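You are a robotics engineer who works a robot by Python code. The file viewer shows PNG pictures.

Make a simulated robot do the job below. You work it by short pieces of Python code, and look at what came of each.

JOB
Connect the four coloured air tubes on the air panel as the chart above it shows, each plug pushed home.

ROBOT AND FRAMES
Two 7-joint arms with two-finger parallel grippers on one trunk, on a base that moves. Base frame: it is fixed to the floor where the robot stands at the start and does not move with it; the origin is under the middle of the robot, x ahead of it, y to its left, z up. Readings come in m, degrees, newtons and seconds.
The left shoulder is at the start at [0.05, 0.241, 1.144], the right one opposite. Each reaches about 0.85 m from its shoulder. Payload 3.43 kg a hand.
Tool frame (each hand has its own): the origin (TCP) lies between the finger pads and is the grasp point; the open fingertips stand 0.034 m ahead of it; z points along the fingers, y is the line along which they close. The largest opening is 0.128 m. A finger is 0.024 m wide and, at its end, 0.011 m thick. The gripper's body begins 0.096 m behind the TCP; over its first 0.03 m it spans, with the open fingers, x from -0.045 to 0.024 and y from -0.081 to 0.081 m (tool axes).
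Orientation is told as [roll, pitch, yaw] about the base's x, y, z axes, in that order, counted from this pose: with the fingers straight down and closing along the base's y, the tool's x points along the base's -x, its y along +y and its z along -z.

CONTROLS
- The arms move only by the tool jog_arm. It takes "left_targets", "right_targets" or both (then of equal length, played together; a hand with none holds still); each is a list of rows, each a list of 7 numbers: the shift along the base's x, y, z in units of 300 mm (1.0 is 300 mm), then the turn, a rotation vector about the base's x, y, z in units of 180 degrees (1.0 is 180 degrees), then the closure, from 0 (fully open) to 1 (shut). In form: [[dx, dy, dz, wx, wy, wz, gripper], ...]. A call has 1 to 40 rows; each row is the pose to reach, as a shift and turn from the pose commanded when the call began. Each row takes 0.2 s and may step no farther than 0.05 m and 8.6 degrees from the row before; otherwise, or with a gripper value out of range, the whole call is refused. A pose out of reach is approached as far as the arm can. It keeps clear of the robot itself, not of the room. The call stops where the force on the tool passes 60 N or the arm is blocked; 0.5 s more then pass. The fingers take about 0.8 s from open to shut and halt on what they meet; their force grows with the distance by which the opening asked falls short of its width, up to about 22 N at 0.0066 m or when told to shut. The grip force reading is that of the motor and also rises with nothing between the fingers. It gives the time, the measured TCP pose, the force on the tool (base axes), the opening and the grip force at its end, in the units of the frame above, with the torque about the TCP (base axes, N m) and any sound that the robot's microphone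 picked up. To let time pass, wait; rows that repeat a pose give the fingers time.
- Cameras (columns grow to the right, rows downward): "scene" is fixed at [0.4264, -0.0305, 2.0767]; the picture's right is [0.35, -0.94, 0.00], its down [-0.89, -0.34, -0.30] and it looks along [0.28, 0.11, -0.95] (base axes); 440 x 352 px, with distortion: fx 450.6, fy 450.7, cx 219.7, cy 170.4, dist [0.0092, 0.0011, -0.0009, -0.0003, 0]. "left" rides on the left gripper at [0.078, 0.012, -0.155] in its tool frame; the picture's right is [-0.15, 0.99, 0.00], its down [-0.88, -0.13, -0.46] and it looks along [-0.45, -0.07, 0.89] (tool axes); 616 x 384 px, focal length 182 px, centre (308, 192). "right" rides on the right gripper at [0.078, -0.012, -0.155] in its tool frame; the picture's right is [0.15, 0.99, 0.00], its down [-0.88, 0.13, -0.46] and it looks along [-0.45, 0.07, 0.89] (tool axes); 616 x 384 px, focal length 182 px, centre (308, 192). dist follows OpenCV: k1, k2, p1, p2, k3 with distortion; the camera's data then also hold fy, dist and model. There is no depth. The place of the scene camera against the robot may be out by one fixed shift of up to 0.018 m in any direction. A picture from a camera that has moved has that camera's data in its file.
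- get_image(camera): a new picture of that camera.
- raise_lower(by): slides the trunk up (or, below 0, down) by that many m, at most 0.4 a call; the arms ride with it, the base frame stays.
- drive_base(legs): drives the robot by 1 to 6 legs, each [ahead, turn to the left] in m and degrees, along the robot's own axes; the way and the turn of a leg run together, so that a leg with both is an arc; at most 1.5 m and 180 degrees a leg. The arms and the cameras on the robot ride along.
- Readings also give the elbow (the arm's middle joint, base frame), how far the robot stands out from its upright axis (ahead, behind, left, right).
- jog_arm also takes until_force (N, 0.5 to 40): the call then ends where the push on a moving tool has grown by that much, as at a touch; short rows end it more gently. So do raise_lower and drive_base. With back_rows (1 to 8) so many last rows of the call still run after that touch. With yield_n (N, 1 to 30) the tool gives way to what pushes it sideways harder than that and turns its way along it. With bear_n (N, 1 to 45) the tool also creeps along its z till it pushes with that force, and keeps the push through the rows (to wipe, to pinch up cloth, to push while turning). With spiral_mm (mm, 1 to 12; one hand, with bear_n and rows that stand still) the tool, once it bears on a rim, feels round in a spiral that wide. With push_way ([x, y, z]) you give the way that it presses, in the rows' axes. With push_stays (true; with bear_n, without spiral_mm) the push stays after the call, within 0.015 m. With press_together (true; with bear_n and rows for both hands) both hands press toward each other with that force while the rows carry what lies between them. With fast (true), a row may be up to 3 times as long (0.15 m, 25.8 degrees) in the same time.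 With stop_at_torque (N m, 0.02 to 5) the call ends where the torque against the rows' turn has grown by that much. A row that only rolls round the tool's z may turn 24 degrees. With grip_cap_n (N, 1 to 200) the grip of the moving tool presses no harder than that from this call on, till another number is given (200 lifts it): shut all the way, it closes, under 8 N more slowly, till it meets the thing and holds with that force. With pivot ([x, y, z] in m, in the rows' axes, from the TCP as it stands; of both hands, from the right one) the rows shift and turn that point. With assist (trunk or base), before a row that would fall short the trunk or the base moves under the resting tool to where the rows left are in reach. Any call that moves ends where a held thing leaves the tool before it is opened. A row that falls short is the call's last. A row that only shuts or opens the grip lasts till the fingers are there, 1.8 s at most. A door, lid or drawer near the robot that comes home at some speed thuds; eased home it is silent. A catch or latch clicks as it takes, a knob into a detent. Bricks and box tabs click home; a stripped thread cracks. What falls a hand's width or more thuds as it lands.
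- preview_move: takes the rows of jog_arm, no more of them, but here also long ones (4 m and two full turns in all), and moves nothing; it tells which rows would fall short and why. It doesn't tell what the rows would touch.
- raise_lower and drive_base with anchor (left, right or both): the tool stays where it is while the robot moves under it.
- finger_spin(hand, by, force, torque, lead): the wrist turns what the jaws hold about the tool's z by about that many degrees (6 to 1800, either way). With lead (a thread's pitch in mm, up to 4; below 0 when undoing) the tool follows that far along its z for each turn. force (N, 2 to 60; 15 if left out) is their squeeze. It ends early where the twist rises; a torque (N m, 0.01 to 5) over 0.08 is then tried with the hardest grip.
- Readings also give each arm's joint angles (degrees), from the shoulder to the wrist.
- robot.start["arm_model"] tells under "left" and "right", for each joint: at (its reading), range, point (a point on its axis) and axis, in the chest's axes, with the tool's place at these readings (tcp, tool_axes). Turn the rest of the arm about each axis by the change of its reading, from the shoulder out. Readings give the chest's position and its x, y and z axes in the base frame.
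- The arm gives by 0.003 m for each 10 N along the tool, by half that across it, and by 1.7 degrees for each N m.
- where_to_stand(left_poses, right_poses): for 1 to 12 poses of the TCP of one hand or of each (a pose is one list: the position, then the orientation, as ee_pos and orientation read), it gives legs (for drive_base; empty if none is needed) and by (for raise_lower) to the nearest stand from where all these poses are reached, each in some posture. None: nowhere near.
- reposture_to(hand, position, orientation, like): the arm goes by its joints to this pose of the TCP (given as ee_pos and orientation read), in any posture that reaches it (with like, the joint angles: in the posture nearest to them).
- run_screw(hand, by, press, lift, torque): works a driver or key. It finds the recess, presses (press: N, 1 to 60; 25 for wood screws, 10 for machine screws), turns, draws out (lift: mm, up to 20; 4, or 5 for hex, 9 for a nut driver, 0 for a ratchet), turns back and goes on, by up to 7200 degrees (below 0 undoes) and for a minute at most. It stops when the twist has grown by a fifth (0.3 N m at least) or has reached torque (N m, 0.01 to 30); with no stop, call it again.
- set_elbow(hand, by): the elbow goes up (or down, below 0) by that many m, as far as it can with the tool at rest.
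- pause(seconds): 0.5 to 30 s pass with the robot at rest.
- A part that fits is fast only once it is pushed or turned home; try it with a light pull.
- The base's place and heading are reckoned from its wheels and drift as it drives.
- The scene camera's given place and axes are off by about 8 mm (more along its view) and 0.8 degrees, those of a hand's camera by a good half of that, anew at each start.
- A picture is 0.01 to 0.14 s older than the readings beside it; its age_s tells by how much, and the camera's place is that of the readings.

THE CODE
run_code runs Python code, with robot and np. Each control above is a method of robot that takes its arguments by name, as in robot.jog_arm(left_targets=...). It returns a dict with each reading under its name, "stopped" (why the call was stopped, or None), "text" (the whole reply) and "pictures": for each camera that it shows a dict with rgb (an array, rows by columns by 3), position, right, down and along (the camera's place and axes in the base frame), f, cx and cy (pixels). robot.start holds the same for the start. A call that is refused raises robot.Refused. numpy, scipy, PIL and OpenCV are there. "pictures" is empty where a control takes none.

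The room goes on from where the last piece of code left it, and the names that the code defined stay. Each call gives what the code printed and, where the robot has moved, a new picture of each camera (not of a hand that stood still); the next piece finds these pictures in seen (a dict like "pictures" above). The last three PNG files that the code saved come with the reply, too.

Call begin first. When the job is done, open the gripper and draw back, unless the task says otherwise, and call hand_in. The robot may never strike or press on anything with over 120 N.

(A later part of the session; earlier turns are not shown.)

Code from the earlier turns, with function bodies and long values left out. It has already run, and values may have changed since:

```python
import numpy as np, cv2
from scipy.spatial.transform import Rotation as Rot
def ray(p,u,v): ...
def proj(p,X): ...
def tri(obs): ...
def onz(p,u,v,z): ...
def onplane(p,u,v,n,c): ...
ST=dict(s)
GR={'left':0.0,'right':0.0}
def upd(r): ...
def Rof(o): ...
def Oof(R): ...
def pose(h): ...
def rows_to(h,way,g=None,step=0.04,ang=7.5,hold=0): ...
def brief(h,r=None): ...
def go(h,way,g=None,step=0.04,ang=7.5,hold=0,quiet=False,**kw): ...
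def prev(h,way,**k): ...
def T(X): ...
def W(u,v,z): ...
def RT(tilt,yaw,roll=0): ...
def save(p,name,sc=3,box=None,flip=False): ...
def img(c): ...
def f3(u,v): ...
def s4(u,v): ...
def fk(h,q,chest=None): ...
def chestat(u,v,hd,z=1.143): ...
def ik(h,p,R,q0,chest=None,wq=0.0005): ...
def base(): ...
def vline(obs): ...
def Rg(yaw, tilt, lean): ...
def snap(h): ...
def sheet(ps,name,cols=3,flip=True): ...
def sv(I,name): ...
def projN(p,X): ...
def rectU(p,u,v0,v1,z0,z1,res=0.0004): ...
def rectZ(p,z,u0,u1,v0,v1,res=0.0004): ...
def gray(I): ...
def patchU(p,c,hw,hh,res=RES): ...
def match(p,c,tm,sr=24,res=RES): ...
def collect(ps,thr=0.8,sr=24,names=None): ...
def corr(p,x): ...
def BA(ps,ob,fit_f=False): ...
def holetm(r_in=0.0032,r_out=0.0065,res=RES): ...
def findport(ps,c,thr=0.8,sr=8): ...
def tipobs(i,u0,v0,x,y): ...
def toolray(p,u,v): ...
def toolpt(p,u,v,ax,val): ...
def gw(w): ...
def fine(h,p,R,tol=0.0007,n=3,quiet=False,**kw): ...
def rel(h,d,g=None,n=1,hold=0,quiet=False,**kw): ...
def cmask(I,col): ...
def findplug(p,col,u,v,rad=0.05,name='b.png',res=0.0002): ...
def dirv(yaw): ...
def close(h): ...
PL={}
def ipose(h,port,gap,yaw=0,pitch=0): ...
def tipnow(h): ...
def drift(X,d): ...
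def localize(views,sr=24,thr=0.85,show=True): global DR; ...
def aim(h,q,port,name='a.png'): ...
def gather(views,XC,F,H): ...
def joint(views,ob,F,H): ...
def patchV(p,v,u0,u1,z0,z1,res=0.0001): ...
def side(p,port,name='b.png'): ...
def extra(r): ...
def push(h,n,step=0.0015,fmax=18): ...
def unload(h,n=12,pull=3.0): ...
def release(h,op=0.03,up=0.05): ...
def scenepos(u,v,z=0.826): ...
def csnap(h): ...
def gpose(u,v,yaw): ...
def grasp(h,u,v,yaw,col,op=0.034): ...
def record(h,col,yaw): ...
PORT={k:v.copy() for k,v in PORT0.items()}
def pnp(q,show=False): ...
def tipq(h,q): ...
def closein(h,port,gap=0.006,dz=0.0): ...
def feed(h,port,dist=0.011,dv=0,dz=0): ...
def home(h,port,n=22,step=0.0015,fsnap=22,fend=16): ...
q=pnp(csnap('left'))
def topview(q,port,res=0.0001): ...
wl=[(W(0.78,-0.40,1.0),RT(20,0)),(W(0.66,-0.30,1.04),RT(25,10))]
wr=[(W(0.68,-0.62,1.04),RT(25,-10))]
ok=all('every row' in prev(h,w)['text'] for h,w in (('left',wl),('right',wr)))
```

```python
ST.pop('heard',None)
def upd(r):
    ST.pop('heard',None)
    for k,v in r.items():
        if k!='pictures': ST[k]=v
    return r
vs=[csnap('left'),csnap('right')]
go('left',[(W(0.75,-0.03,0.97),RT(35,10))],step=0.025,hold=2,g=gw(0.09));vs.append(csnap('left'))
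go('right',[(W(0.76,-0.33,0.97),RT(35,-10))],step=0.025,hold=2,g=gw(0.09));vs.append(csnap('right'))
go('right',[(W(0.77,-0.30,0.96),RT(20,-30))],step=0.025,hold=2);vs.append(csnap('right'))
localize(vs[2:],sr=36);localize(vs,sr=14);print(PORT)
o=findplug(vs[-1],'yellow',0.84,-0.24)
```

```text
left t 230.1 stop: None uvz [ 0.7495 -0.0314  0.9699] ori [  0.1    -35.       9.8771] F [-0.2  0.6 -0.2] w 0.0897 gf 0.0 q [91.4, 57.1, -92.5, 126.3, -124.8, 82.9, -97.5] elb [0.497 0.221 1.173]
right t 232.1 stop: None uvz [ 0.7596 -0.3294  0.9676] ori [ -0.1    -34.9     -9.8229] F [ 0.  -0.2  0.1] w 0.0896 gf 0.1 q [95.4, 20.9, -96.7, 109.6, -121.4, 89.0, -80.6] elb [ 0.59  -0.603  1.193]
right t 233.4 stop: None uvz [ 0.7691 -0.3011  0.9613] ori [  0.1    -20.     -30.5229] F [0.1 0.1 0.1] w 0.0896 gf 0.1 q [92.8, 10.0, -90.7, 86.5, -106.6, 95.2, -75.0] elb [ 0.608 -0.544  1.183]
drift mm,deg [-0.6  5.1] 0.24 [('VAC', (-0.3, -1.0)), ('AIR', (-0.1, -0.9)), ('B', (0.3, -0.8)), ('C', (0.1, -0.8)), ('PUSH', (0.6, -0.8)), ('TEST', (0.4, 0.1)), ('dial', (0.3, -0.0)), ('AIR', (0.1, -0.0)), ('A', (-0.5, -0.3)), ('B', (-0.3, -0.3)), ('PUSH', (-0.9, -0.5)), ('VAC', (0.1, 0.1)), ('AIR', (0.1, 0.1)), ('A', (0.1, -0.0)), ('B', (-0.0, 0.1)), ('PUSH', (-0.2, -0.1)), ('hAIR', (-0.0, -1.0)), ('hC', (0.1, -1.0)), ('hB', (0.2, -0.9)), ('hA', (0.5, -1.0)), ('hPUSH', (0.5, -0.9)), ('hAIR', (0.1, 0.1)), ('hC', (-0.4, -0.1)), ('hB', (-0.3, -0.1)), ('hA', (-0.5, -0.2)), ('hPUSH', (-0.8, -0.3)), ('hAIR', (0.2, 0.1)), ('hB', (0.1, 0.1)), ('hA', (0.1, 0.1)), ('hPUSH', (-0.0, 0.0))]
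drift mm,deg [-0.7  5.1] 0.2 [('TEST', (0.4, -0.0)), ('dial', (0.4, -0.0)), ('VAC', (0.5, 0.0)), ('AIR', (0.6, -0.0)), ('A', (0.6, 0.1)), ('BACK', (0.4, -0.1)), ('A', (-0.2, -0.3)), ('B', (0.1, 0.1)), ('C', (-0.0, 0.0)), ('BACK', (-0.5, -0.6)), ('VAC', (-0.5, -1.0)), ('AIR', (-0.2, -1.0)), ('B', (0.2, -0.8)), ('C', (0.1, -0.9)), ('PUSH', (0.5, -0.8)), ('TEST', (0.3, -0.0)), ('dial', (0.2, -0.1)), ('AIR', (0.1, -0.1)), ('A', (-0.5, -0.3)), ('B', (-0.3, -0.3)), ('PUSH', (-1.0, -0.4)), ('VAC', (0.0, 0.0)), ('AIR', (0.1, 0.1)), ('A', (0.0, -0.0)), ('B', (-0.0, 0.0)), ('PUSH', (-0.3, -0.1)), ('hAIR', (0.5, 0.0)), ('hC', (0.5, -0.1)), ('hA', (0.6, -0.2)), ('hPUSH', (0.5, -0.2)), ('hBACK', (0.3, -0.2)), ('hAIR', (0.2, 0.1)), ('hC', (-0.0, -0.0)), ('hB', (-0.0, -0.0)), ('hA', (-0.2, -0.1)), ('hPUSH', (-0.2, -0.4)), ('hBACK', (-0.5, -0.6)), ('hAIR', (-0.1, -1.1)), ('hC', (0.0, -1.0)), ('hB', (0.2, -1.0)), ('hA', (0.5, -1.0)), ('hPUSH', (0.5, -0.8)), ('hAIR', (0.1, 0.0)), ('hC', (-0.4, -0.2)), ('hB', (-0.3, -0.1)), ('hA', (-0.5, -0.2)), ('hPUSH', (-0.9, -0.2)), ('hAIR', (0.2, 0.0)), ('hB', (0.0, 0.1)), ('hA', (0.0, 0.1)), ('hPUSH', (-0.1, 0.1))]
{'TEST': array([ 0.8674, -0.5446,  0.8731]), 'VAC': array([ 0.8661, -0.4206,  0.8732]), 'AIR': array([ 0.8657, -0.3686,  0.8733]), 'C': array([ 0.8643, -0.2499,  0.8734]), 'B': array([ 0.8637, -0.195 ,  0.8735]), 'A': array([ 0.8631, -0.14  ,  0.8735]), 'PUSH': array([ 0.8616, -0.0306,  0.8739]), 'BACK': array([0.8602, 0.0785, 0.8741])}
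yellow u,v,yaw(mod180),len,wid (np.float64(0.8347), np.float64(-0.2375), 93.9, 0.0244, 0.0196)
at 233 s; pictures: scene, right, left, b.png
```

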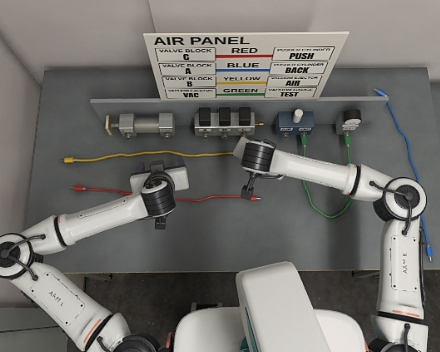

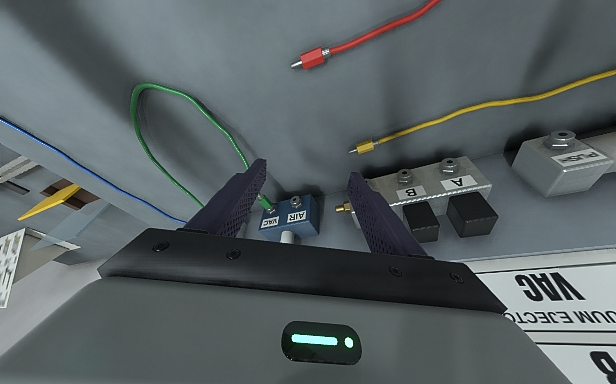

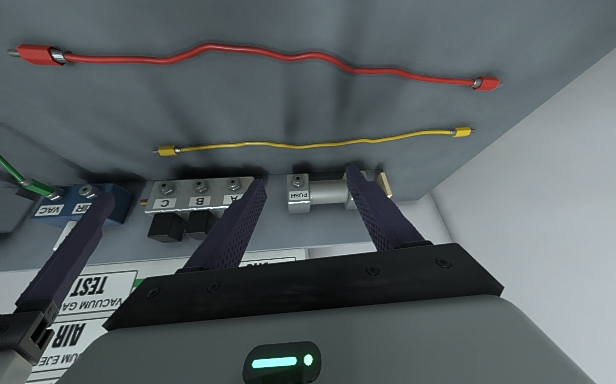

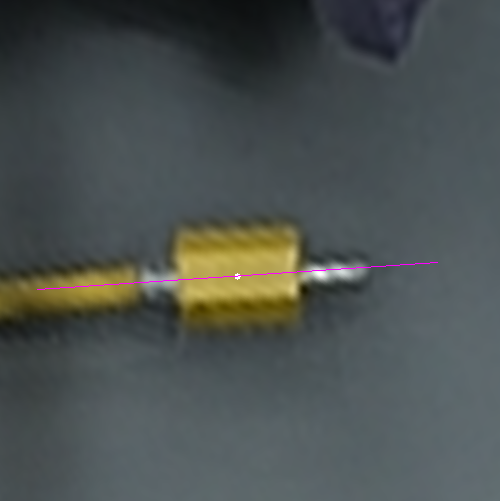

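```python
go('left',[(W(0.70,0.06,1.02),RT(25,30))],step=0.025,g=gw(0.04))
RB=Rg(-86,0,20);tipc=W(0.8355,-0.2375,0.8265);pg=tipc-0.034*RB[:,2]
w=[(pg+W(-0.04,0,0.08),RB),(pg+W(-0.009,0,0.025),RB)]
r=prev('right',w,step=0.015)
if 'every row' in r['text']:
    go('right',w,step=0.015,g=gw(0.027),hold=2)
    q=csnap('right');o=findplug(q,'yellow',0.835,-0.2375);save(q,'a.png',6,(220,90,400,260),flip=True)
```

```text
left t 234.8 stop: None uvz [0.6983 0.0605 1.0192] ori [ -0.4    -24.6     30.3771] F [ 0.7 -0.5  0.5] w 0.0399 gf 0.0 q [98.1, 68.3, -85.2, 125.0, -105.3, 96.6, -94.6] elb [0.442 0.255 1.186]
every row is in reach
right t 238.0 stop: None uvz [ 0.8168 -0.2384  0.8838] ori [ 20.      -1.3    -85.9229] F [-1.2 -0.3  0.9] w 0.0266 gf 0.1 q [80.7, 3.1, -88.2, 72.0, -117.9, 80.8, -24.4] elb [ 0.603 -0.509  1.117]
yellow u,v,yaw(mod180),len,wid (np.float64(0.8378), np.float64(-0.2377), 91.5, 0.0263, 0.0186)
at 238 s; pictures: scene, right, left, b.png, a.png
```

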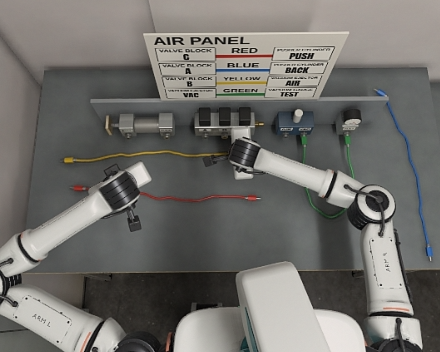

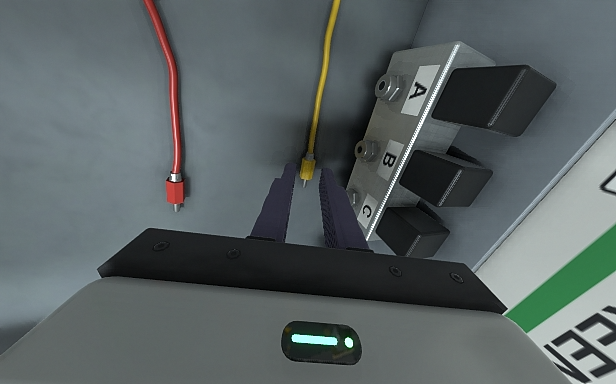

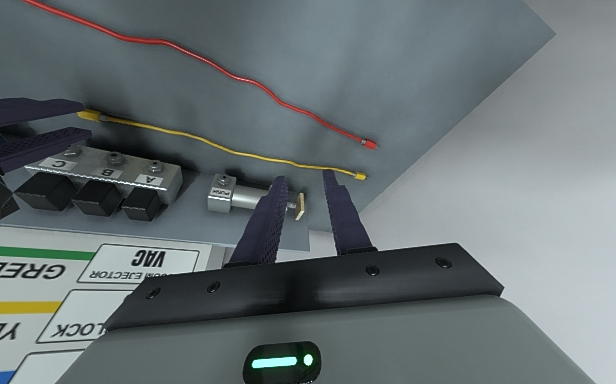

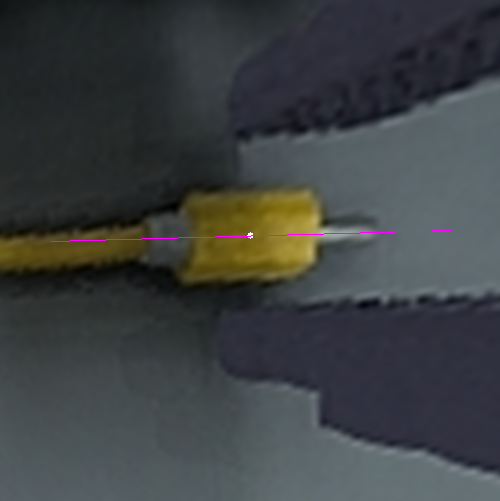

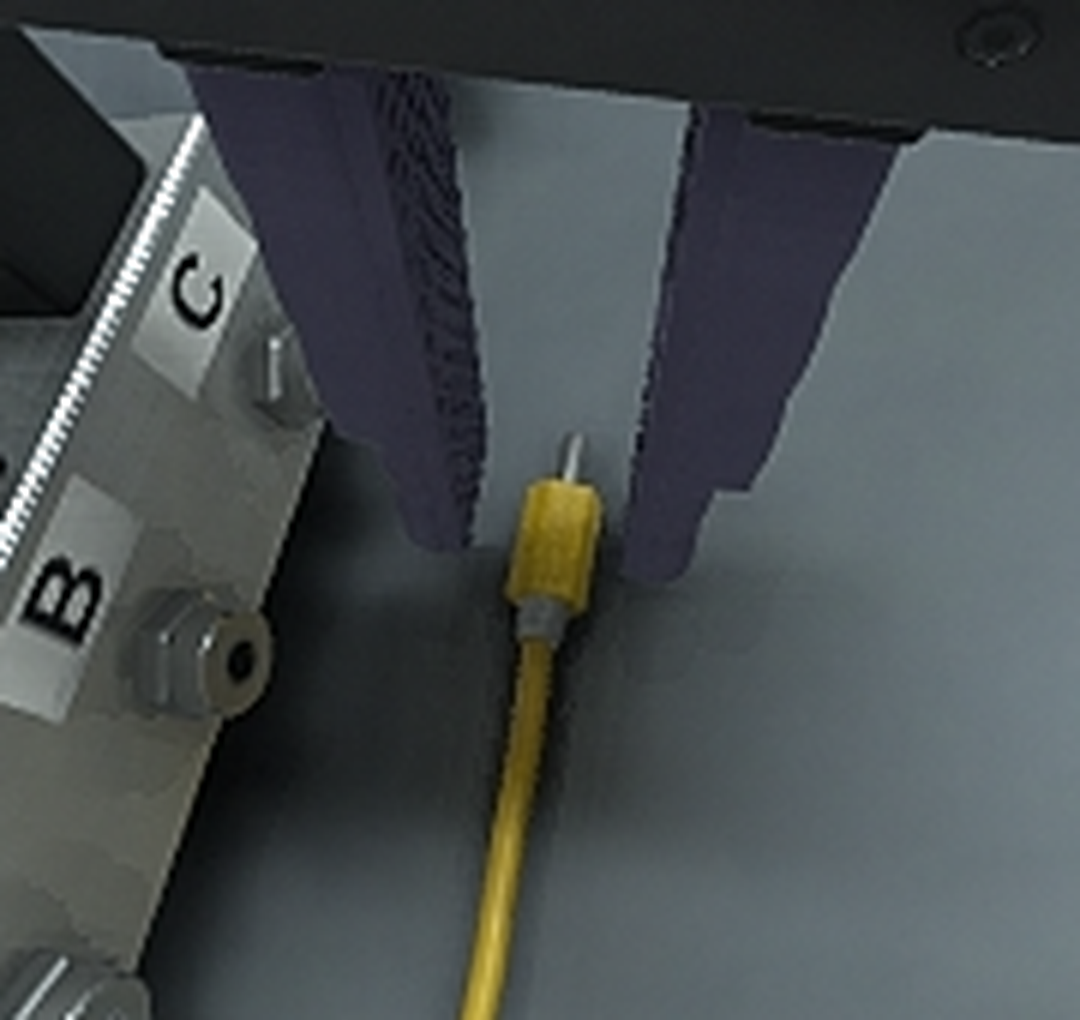

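```python
pg=W(0.8362,-0.2365,0.8265)-0.034*RB[:,2]
r=go('right',[(pg+W(-0.001,0,0.005),RB),(pg+W(0,0,-0.002),RB)],step=0.0015,until_force=2.5)
a,B=pose('right');print('tipc',T(a+0.034*B[:,2]))
if T(a+0.034*B[:,2])[2]<0.831:
    rel('right',[0,0,0],g=gw(0.019),hold=2,quiet=True)
    rel('right',W(0,0,-0.0015),hold=1)
    r=rel('right',[0,0,0],g=1.0,hold=3,grip_cap_n=8)
    q=csnap('right');save(q,'a.png',6,(220,90,400,260),flip=True)
    if r['right_gripper_width']>0.012:
        a,B=pose('right')
        r=go('right',[(a+W(-0.003,0,0.008),RB),(W(0.775,-0.255,0.867),RT(0,-90))],step=0.008,ang=3,hold=1)
```

```text
right t 242.4 stop: stopped in row 20 (right hand): the force on the tool changed by as much as was asked; the commanded pose now lies on the row's line, as far along as the tool got uvz [ 0.8234 -0.2359  0.8601] ori [ 20.1     -1.3    -86.5229] F [ 0.1 -0.3  0.7] w 0.0266 gf 0.2 q [78.8, 1.7, -89.5, 68.2, -119.1, 78.2, -25.2] elb [ 0.603 -0.502  1.108]
tipc [ 0.8351 -0.2359  0.8282]
right t 244.1 stop: None uvz [ 0.8235 -0.2347  0.8588] ori [ 20.1     -1.3    -86.5229] F [-0.1 -1.3  1.3] w 0.0181 gf 0.0 q [78.7, 1.5, -89.6, 67.9, -119.2, 78.1, -25.1] elb [ 0.602 -0.497  1.107]
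right t 245.7 stop: None uvz [ 0.8232 -0.2345  0.8586] ori [ 20.1     -1.3    -86.5229] F [0.3 0.5 0.3] w 0.0135 gf 6.5 q [78.6, 1.5, -89.6, 68.1, -119.3, 78.0, -25.0] elb [ 0.6   -0.5    1.108]
right t 248.1 stop: None uvz [ 0.775  -0.2568  0.8666] ori [ -0.2     -0.2    -89.6229] F [ 0.9  0.1 -0.1] w 0.0135 gf 6.9 q [78.6, 1.8, -83.6, 61.9, -102.8, 90.1, -31.7] elb [ 0.601 -0.502  1.109]
at 248 s; pictures: scene, right, a.png
```

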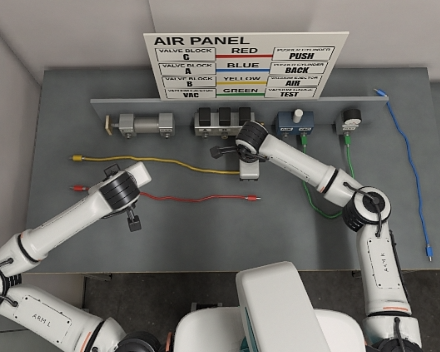

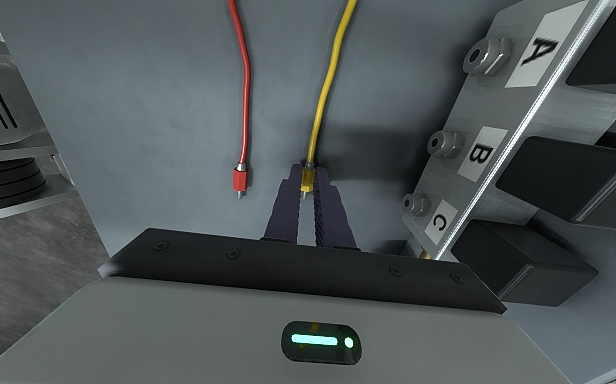

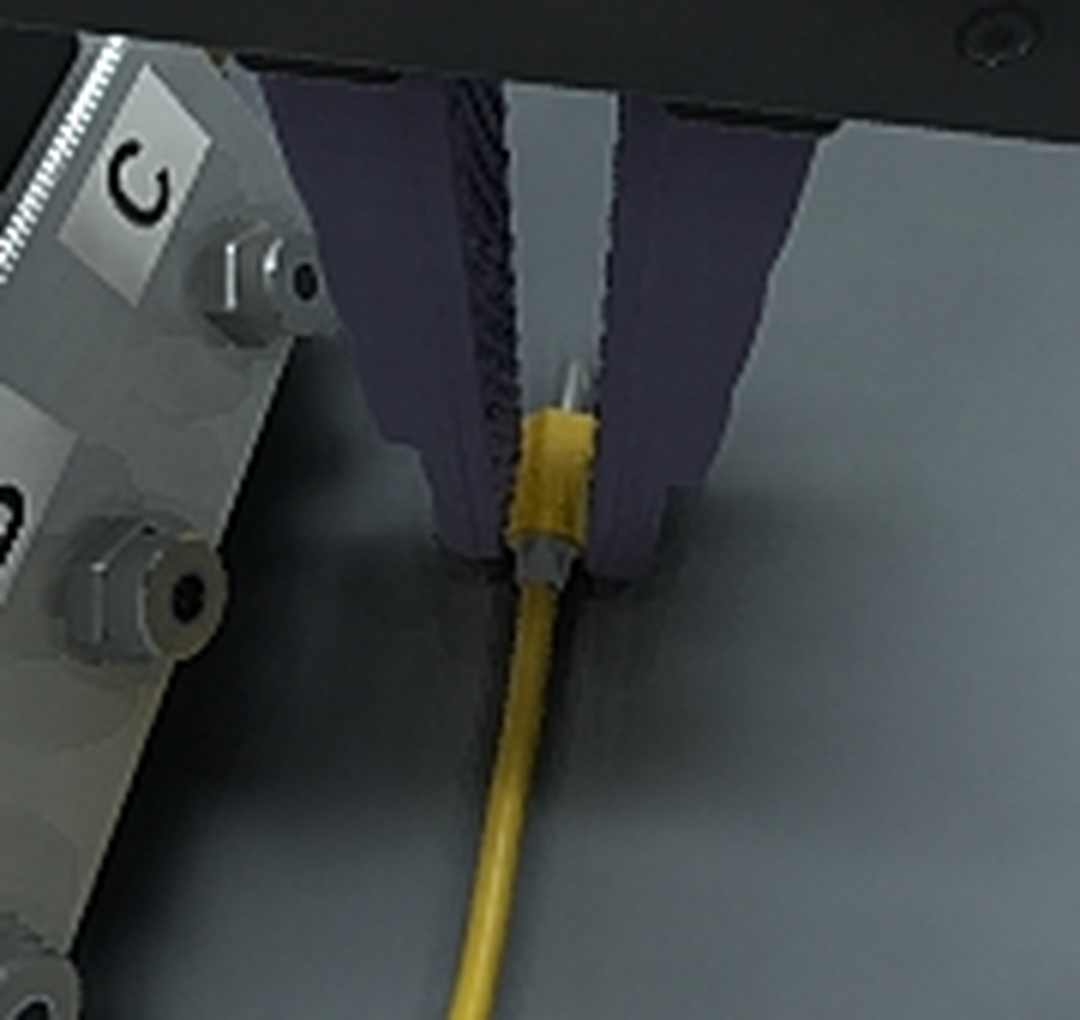

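```python
r=go('right',[(W(0.775,-0.256,0.852),RT(0,-90))],step=0.0015,until_force=2.5)
rel('right',[0,0,0],g=gw(0.034),hold=2,quiet=True)
go('right',[(W(0.775,-0.25,0.89),RT(15,-90))],step=0.01,hold=2,quiet=True)
q=csnap('right');oy=findplug(q,'yellow',0.775,-0.258,name='a.png')
c=scenepos(77,158.5);print(c)
w=[(W(0.76,0.17,0.98),RT(15,70)),(W(c[0]-0.005,c[1],0.92),RT(15,88))]
r=prev('left',w)
if 'every row' in r['text']:
    go('left',w,g=gw(0.04),step=0.02,hold=2)
    q=csnap('left');ol=findplug(q,'yellow',c[0],c[1])
```

```text
right t 249.9 stop: stopped in row 6 (right hand): the force on the tool changed by as much as was asked; the commanded pose now lies on the row's line, as far along as the tool got uvz [ 0.7751 -0.2545  0.8618] ori [ -0.1     -0.2    -89.9229] F [ 0.4  0.  -0.6] w 0.0134 gf 6.4 q [78.2, 1.6, -83.9, 61.6, -103.1, 89.6, -31.4] elb [ 0.606 -0.5    1.106]
yellow u,v,yaw(mod180),len,wid (np.float64(0.7727), np.float64(-0.2622), -93.8, 0.0258, 0.0146)
[0.8209 0.2335 0.826 ]
every row is in reach
left t 255.3 stop: None uvz [0.8155 0.2341 0.9199] ori [ -0.2    -14.8     87.9771] F [-0.4 -0.  -0.5] w 0.0399 gf 0.1 q [86.6, 52.5, -87.8, 61.6, -106.3, 90.6, -81.9] elb [0.514 0.207 1.156]
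yellow u,v,yaw(mod180),len,wid (np.float64(0.819), np.float64(0.2328), -92.2, 0.0264, 0.0162)
at 255 s; pictures: scene, right, left, a.png, b.png
```

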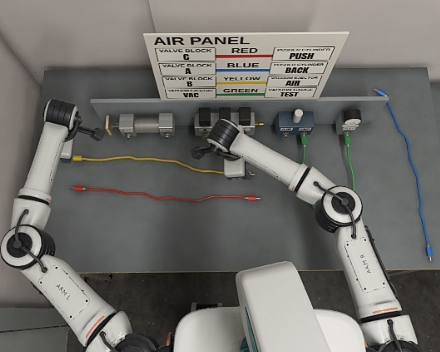

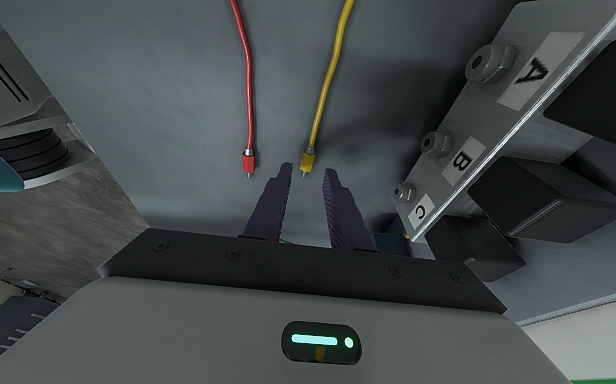

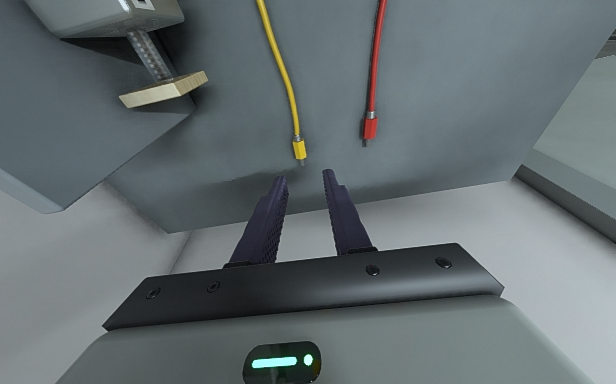

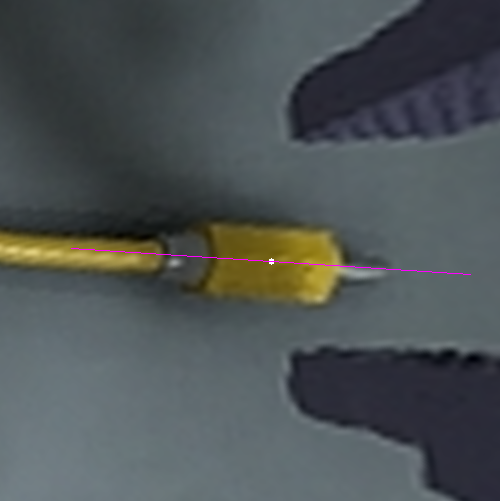

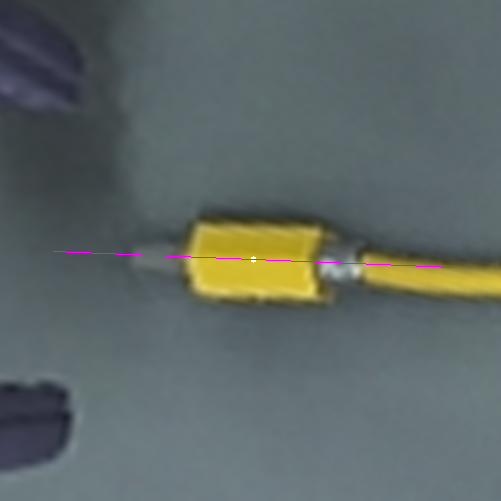

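```python
q=grasp('right',oy[0],oy[1],-93.5,'yellow');q=close('right');record('right','yellow',-93.5);save(q,'a.png',8,(260,130,360,230),flip=True)
q=grasp('left',ol[0],ol[1],87.8,'yellow');q=close('left');record('left','yellow',87.8)
```

```text
right t 259.0 stop: None uvz [ 0.7757 -0.2488  0.8558] ori [  0.2    -14.9    -93.1229] F [-0.1 -0.2  0.3] w 0.0345 gf 0.0 q [80.4, -12.9, -90.6, 43.1, -105.4, 96.9, -31.4] elb [ 0.591 -0.422  1.118]
err mm [ 2.1 -1.  -1.2]
yellow u,v,yaw(mod180),len,wid (np.float64(0.7711), np.float64(-0.2609), -93.2, 0.0263, 0.0162)
detected centre in tool [-0.0044 -0.003   0.0316]
right t 260.6 stop: None uvz [ 0.7757 -0.2488  0.8557] ori [  0.2    -14.9    -93.1229] F [ 0.4 -0.1  0.4] w 0.0145 gf 21.6 q [80.4, -12.9, -90.6, 43.1, -105.4, 96.9, -31.4] elb [ 0.591 -0.422  1.118]
yellow u,v,yaw(mod180),len,wid (np.float64(0.7742), np.float64(-0.2616), -96.2, 0.0261, 0.0149)
detected centre in tool [-0.0048  0.0002  0.0316]
(array([-0.0005,  0.0002,  0.0304]), array([-0.9659,  0.    ,  0.2588]))
left t 264.7 stop: None uvz [0.8178 0.2181 0.8585] ori [  0.3    -14.9     87.5771] F [ 0.6  0.7 -0.1] w 0.0338 gf 0.0 q [80.4, 49.9, -88.9, 60.4, -107.2, 84.3, -79.1] elb [0.523 0.198 1.134]
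err mm [-0.7 -0.3  1.5]
yellow u,v,yaw(mod180),len,wid (np.float64(0.8189), np.float64(0.235), -92.7, 0.0254, 0.0158)
detected centre in tool [-0.0076 -0.0006  0.0348]
left t 266.3 stop: None uvz [0.8179 0.218  0.8587] ori [  0.3    -14.9     87.5771] F [-0.3  0.1  1.3] w 0.0149 gf 21.5 q [80.4, 49.9, -88.8, 60.3, -107.2, 84.3, -79.1] elb [0.521 0.198 1.134]
yellow u,v,yaw(mod180),len,wid (np.float64(0.8182), np.float64(0.2349), -93.8, 0.0248, 0.0136)
detected centre in tool [-0.0076  0.0003  0.035 ]
(array([-0.0033,  0.0003,  0.0339]), array([-0.9659,  0.    ,  0.2588]))
at 266 s; pictures: scene, right, left, a.png, c.png, b.png
```

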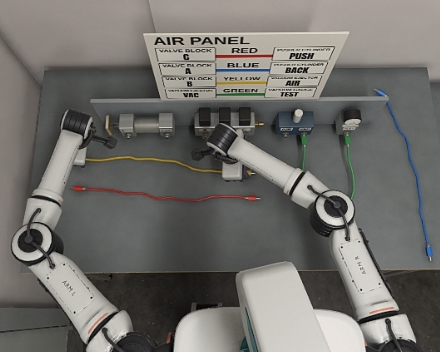

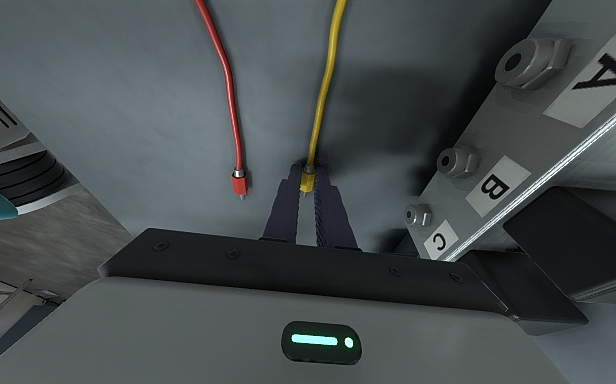

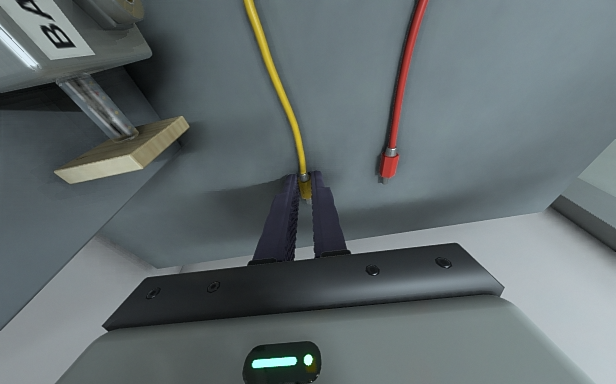

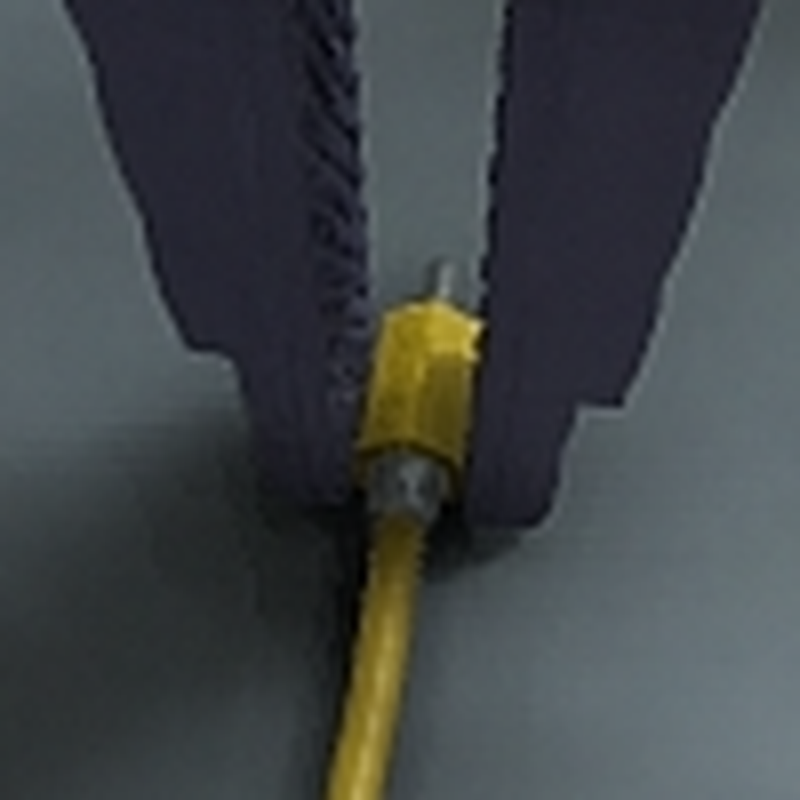

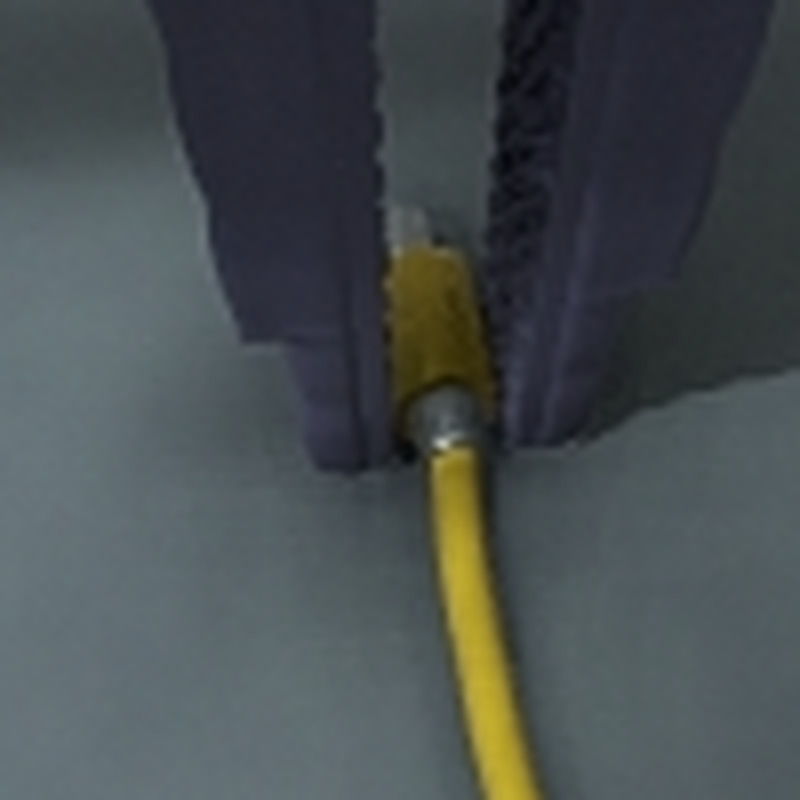

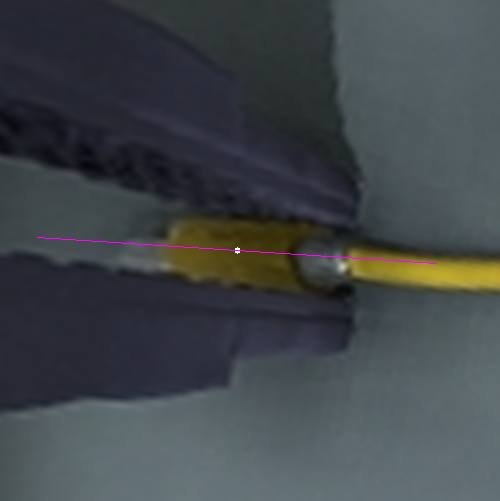

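```python
ct,dt=PL['left'];PL['left']=(np.array([-0.0027,0.0004,0.0327]),dt)
ct,dt=PL['right'];PL['right']=(np.array([-0.0009,0.0005,0.0312]),dt)
def rows2(wl,wr,step=0.015,ang=5):
    out={}
    P0={h:pose(h) for h in ('left','right')};cur=dict(P0);rows={'left':[],'right':[]}
    for a,b in zip(wl,wr):
        tg={'left':a,'right':b};n=1
        for h in tg:
            n=max(n,int(np.ceil(max(np.linalg.norm(tg[h][0]-cur[h][0])/step,np.degrees(np.linalg.norm(Rot.from_matrix(tg[h][1]@cur[h][1].T).as_rotvec()))/ang))))
        for h in tg:
            rv=Rot.from_matrix(tg[h][1]@cur[h][1].T).as_rotvec()
            for i in range(1,n+1):
                t=i/n;Ri=Rot.from_rotvec(rv*t).as_matrix()@cur[h][1];pi=cur[h][0]+(tg[h][0]-cur[h][0])*t
                rows[h].append([float(x) for x in list((pi-P0[h][0])/0.3)+list(Rot.from_matrix(Ri@P0[h][1].T).as_rotvec()/np.pi)+[GR[h]]])
            cur[h]=tg[h]
    for h in rows: rows[h].append(rows[h][-1])
    return rows
def go2(wl,wr,**k):
    rows=rows2(wl,wr,**k);assert len(rows['left'])<=40,len(rows['left'])
    r=robot.preview_move(left_targets=rows['left'],right_targets=rows['right'])
    if 'every row' not in r['text']: print(r['text']);return False
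    r=upd(robot.jog_arm(left_targets=rows['left'],right_targets=rows['right']));brief('left',r);brief('right',r);print(extra(r));return True
ok=go2([(W(0.80,0.195,0.92),RT(15,88)),(W(0.66,0.06,0.95),RT(15,70))],[(W(0.765,-0.255,0.92),RT(15,-90)),(W(0.66,-0.33,0.95),RT(15,-70))])
sv(cv2.resize(img('scene')['rgb'],None,fx=3,fy=3,interpolation=cv2.INTER_CUBIC),'a.png')
```

```text
left t 270.7 stop: None uvz [0.6603 0.0604 0.9507] ori [  0.     -15.      70.2771] F [-0.1 -0.4 -0.3] w 0.0149 gf 21.5 q [91.6, 64.7, -88.8, 121.2, -100.1, 100.8, -53.7] elb [0.459 0.246 1.168]
right t 270.7 stop: None uvz [ 0.6597 -0.3297  0.9498] ori [ -0.4    -15.     -70.1229] F [-0.5 -0.4  0.3] w 0.0145 gf 21.7 q [96.9, 14.4, -94.8, 102.1, -89.8, 99.6, -23.9] elb [ 0.599 -0.569  1.2  ]
[]
at 271 s; pictures: scene, right, left, a.png
```

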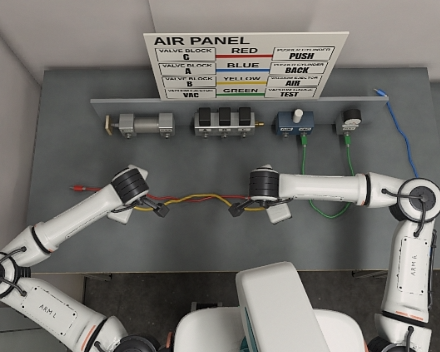

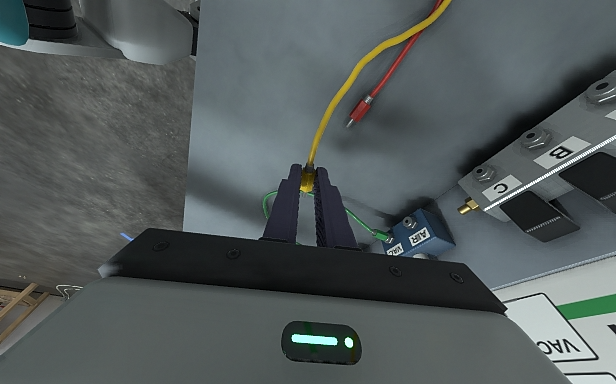

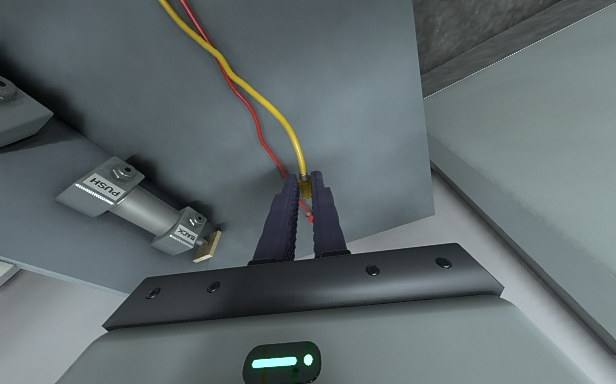

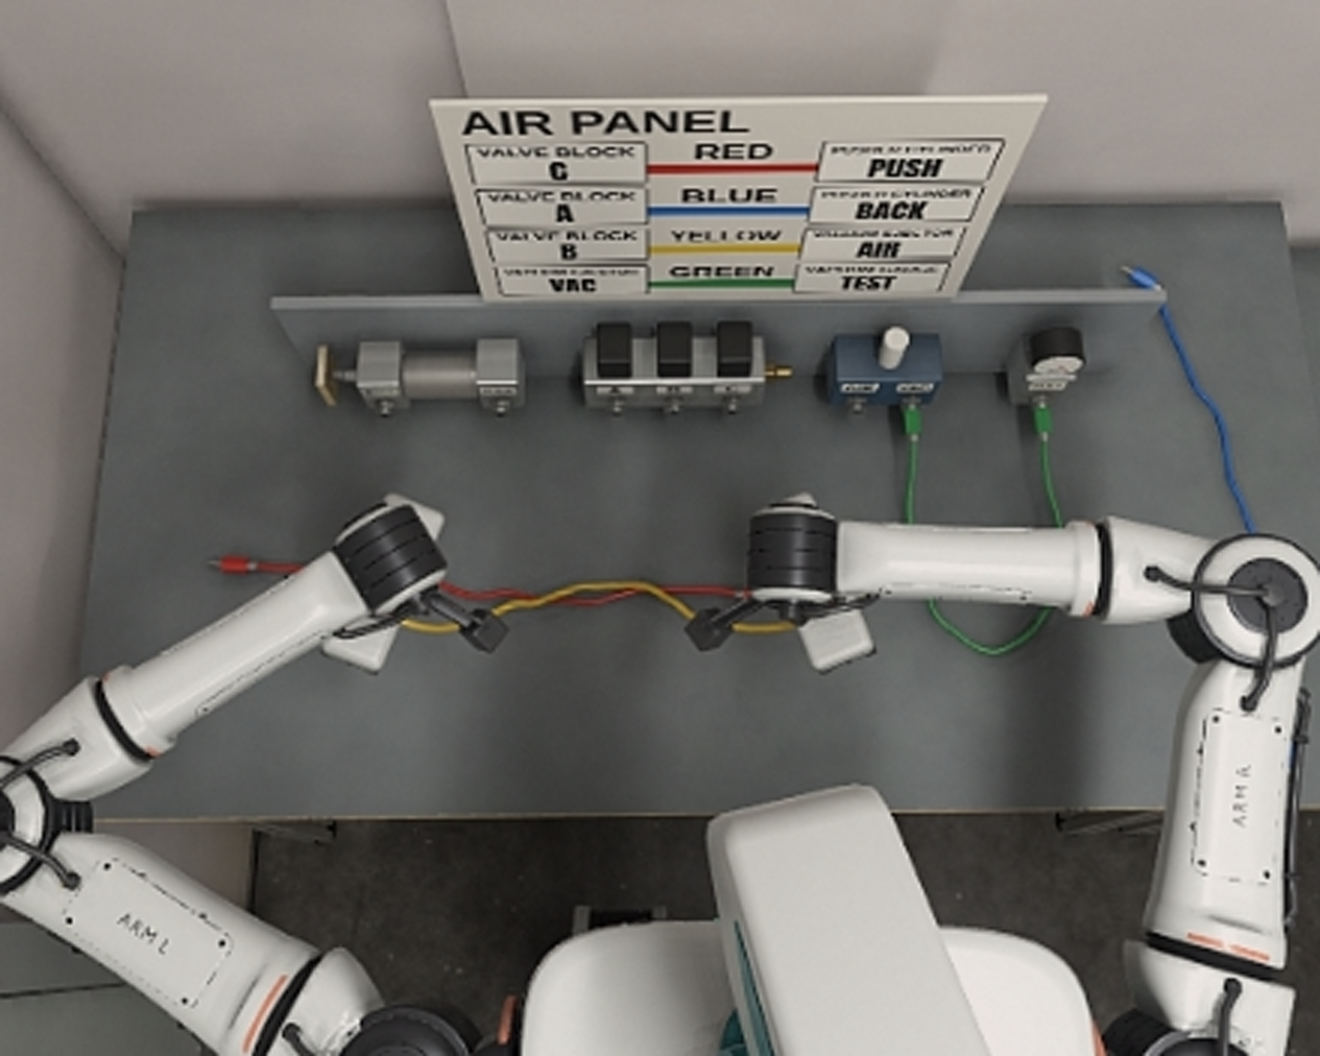

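```python
ok=go2([(W(0.65,0.06,0.995),RT(15,70)),(W(0.62,0.05,0.99),RT(15,65)),(W(0.63,0.04,0.945),RT(15,60))],[(W(0.65,-0.33,0.995),RT(15,-70)),(W(0.62,-0.33,0.99),RT(15,-65)),(W(0.63,-0.33,0.945),RT(15,-60))],step=0.01)
sv(cv2.resize(img('scene')['rgb'],None,fx=3,fy=3,interpolation=cv2.INTER_CUBIC),'b.png')
p,R=ipose('right',PORT['AIR'],0.03,yaw=0.6)
if ok: ok=go2([(W(0.69,-0.01,0.93),RT(15,45)),(W(0.74,-0.05,0.92),RT(15,30))],[(W(0.73,-0.35,0.92),RT(15,-25)),(p,R)],step=0.012,ang=4)
q=pnp(csnap('right'),True);aim('right',q,'AIR')
```

```text
left t 273.9 stop: None uvz [0.6286 0.0388 0.9447] ori [  0.1    -15.      59.8771] F [-0.8  0.4 -0.1] w 0.0149 gf 21.9 q [89.1, 66.4, -88.1, 130.2, -102.0, 99.5, -56.5] elb [0.452 0.25  1.166]
right t 273.9 stop: None uvz [ 0.6301 -0.329   0.9449] ori [  0.     -15.1    -59.8229] F [ 0.   0.3 -0.8] w 0.0145 gf 22.4 q [98.6, 15.4, -97.4, 111.0, -90.8, 96.0, -26.2] elb [ 0.599 -0.575  1.213]
[]
left t 277.7 stop: None uvz [ 0.7403 -0.0486  0.9198] ori [ -0.3    -15.3     29.9771] F [ 0.6  0.4 -0.5] w 0.0149 gf 22.2 q [86.4, 46.4, -89.5, 109.6, -108.4, 89.6, -85.8] elb [0.539 0.185 1.154]
right t 277.7 stop: None uvz [ 0.7996 -0.3702  0.9055] ori [  0.2    -15.4      0.3771] F [-0.2  0.2  0.8] w 0.0145 gf 21.9 q [93.2, 25.4, -100.9, 89.4, -101.0, 73.4, -114.6] elb [ 0.584 -0.624  1.182]
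[]
pnp rot [ 0.15 -0.04  0.05] t [0.1 0.2 0.4] ['TEST', 'A', 'B', 'C', 'PUSH', 'hAIR', 'hC', 'hB', 'hA', 'hPUSH', 'hBACK'] rms 0.08
tip [ 0.8358 -0.3689  0.8757] port [ 0.8657 -0.3686  0.8733] hole seen [ 0.8657 -0.3686  0.8731] 0.94
at 278 s; pictures: scene, right, left, b.png, a.png
```

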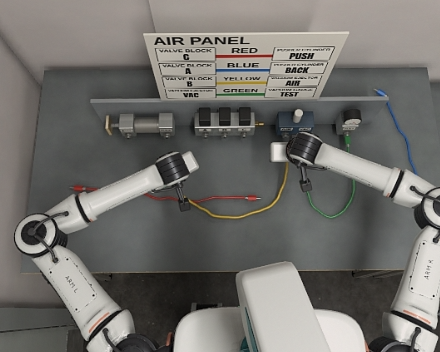

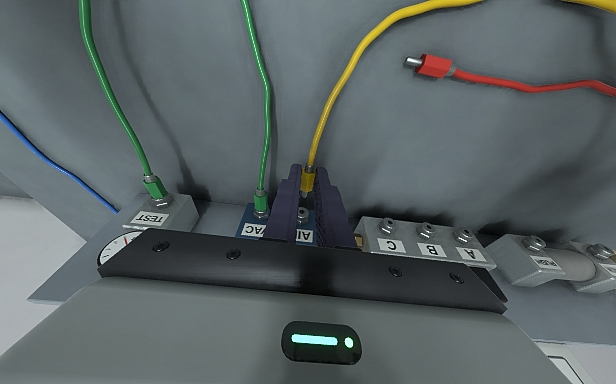

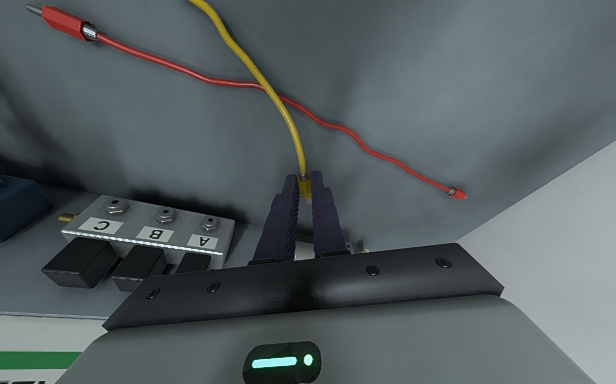

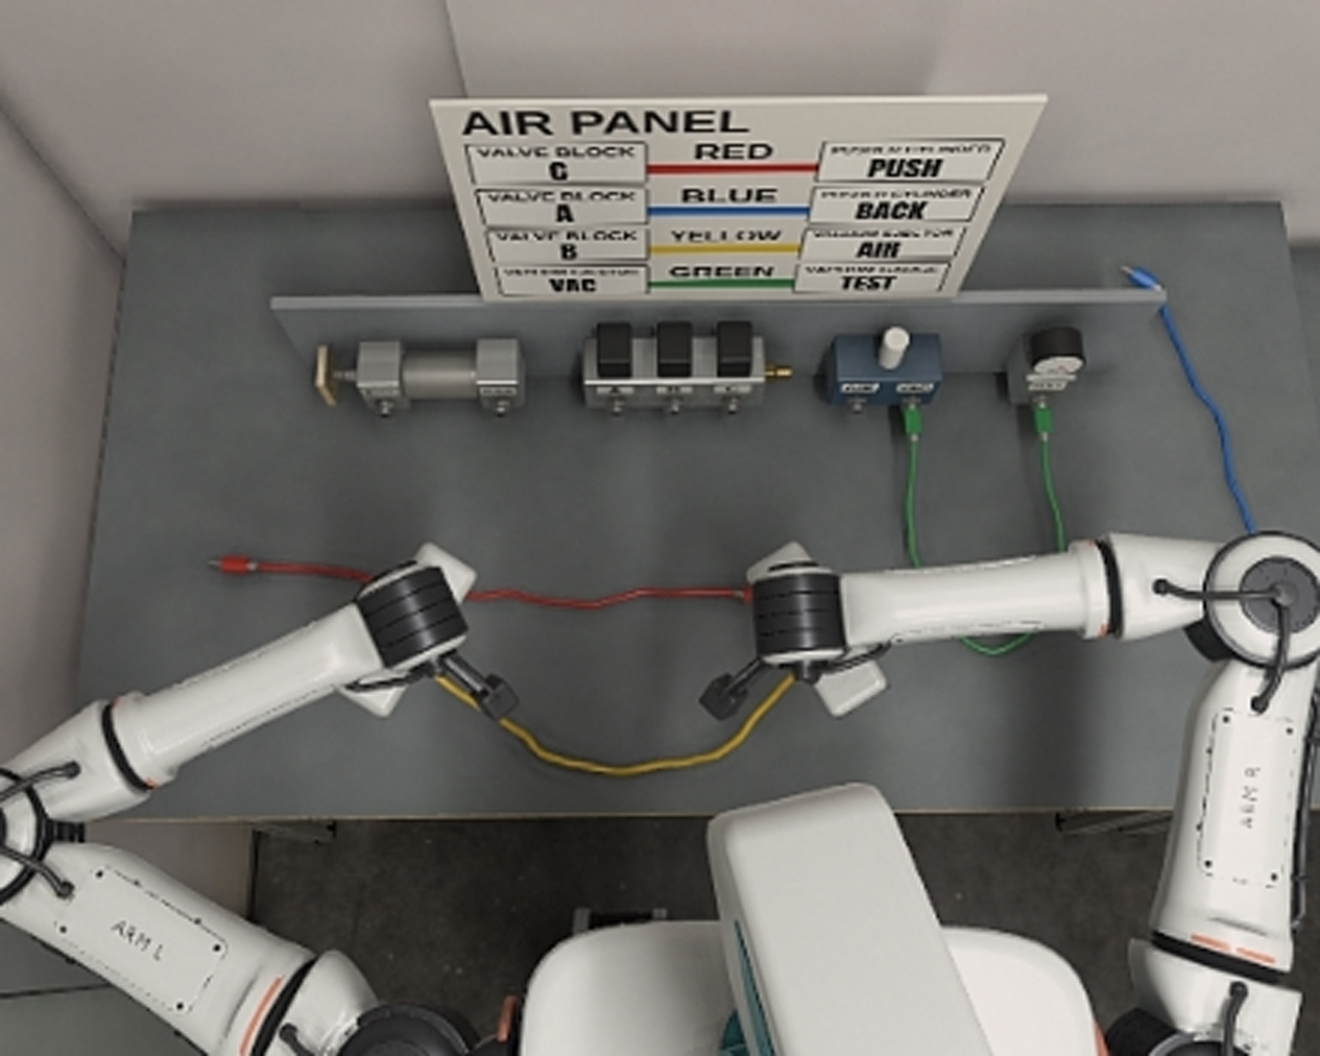

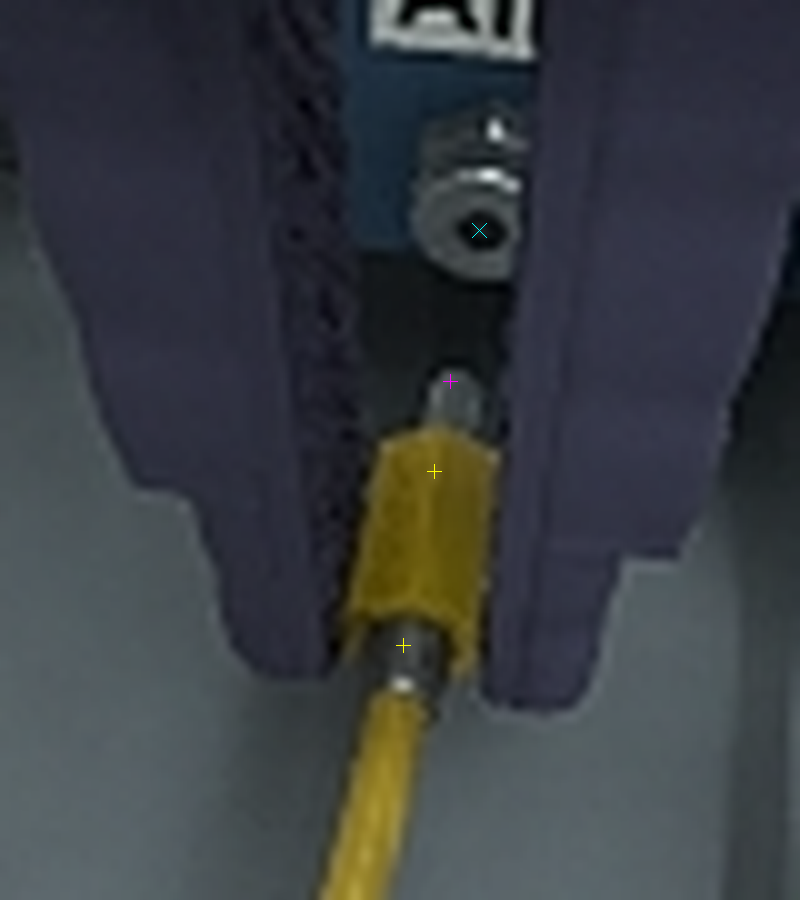

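```python
PL['right'][0][1]=0.0
q=closein('right','AIR',gap=0.005,dz=0.0015)
d=(tipq('right',q)-PORT['AIR']);
d=feed('right','AIR',dist=0.011,dv=-d[1],dz=0.0015-d[2])
```

```text
pnp rot [ 0.14 -0.04  0.06] t [0.1 0.2 0.4] ['TEST', 'A', 'B', 'C', 'PUSH', 'hAIR', 'hC', 'hB', 'hA', 'hPUSH', 'hBACK'] rms 0.08
move mm [24.8  0.8 -0.9]
pnp rot [ 0.04 -0.12  0.11] t [-0.7  0.2  0.1] ['TEST', 'dial', 'VAC', 'A', 'B', 'C', 'PUSH', 'hAIR', 'hC', 'hB', 'hA', 'hPUSH'] rms 0.09
tip [ 0.8599 -0.3675  0.8736] port [ 0.8657 -0.3686  0.8733] hole seen [ 0.8657 -0.3688  0.8731] 0.97
tip-port mm [-5.8  1.1  0.4] F [0.6 1.  0.2]
right t 283.2 stop: stopped in row 12 (right hand): the force on the tool changed by as much as was asked; the commanded pose now lies on the row's line, as far along as the tool got uvz [ 0.8334 -0.3701  0.9044] ori [  0.2    -15.3      0.2771] F [-0.6  1.1  0.1] w 0.0145 gf 21.9 q [92.2, 21.8, -100.1, 79.7, -99.4, 72.8, -120.9] elb [ 0.592 -0.611  1.178]
["stopped in row 12 (right hand): the force on the tool changed by as much as was asked; the commanded pose now lies on the row's line, as far along as the tool got"]
pnp rot [-0.01 -0.11  0.06] t [-1.8  0.5 -0.3] ['dial', 'VAC', 'A', 'B', 'C', 'PUSH', 'hC', 'hB', 'hA', 'hPUSH'] rms 0.08
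tip [ 0.8689 -0.3686  0.8751] port [ 0.8657 -0.3686  0.8733] hole seen [ 0.8657 -0.3692  0.8754] 0.61
tip-port mm [ 3.2 -0.   1.8]
at 283 s; pictures: scene, right, a.png
```

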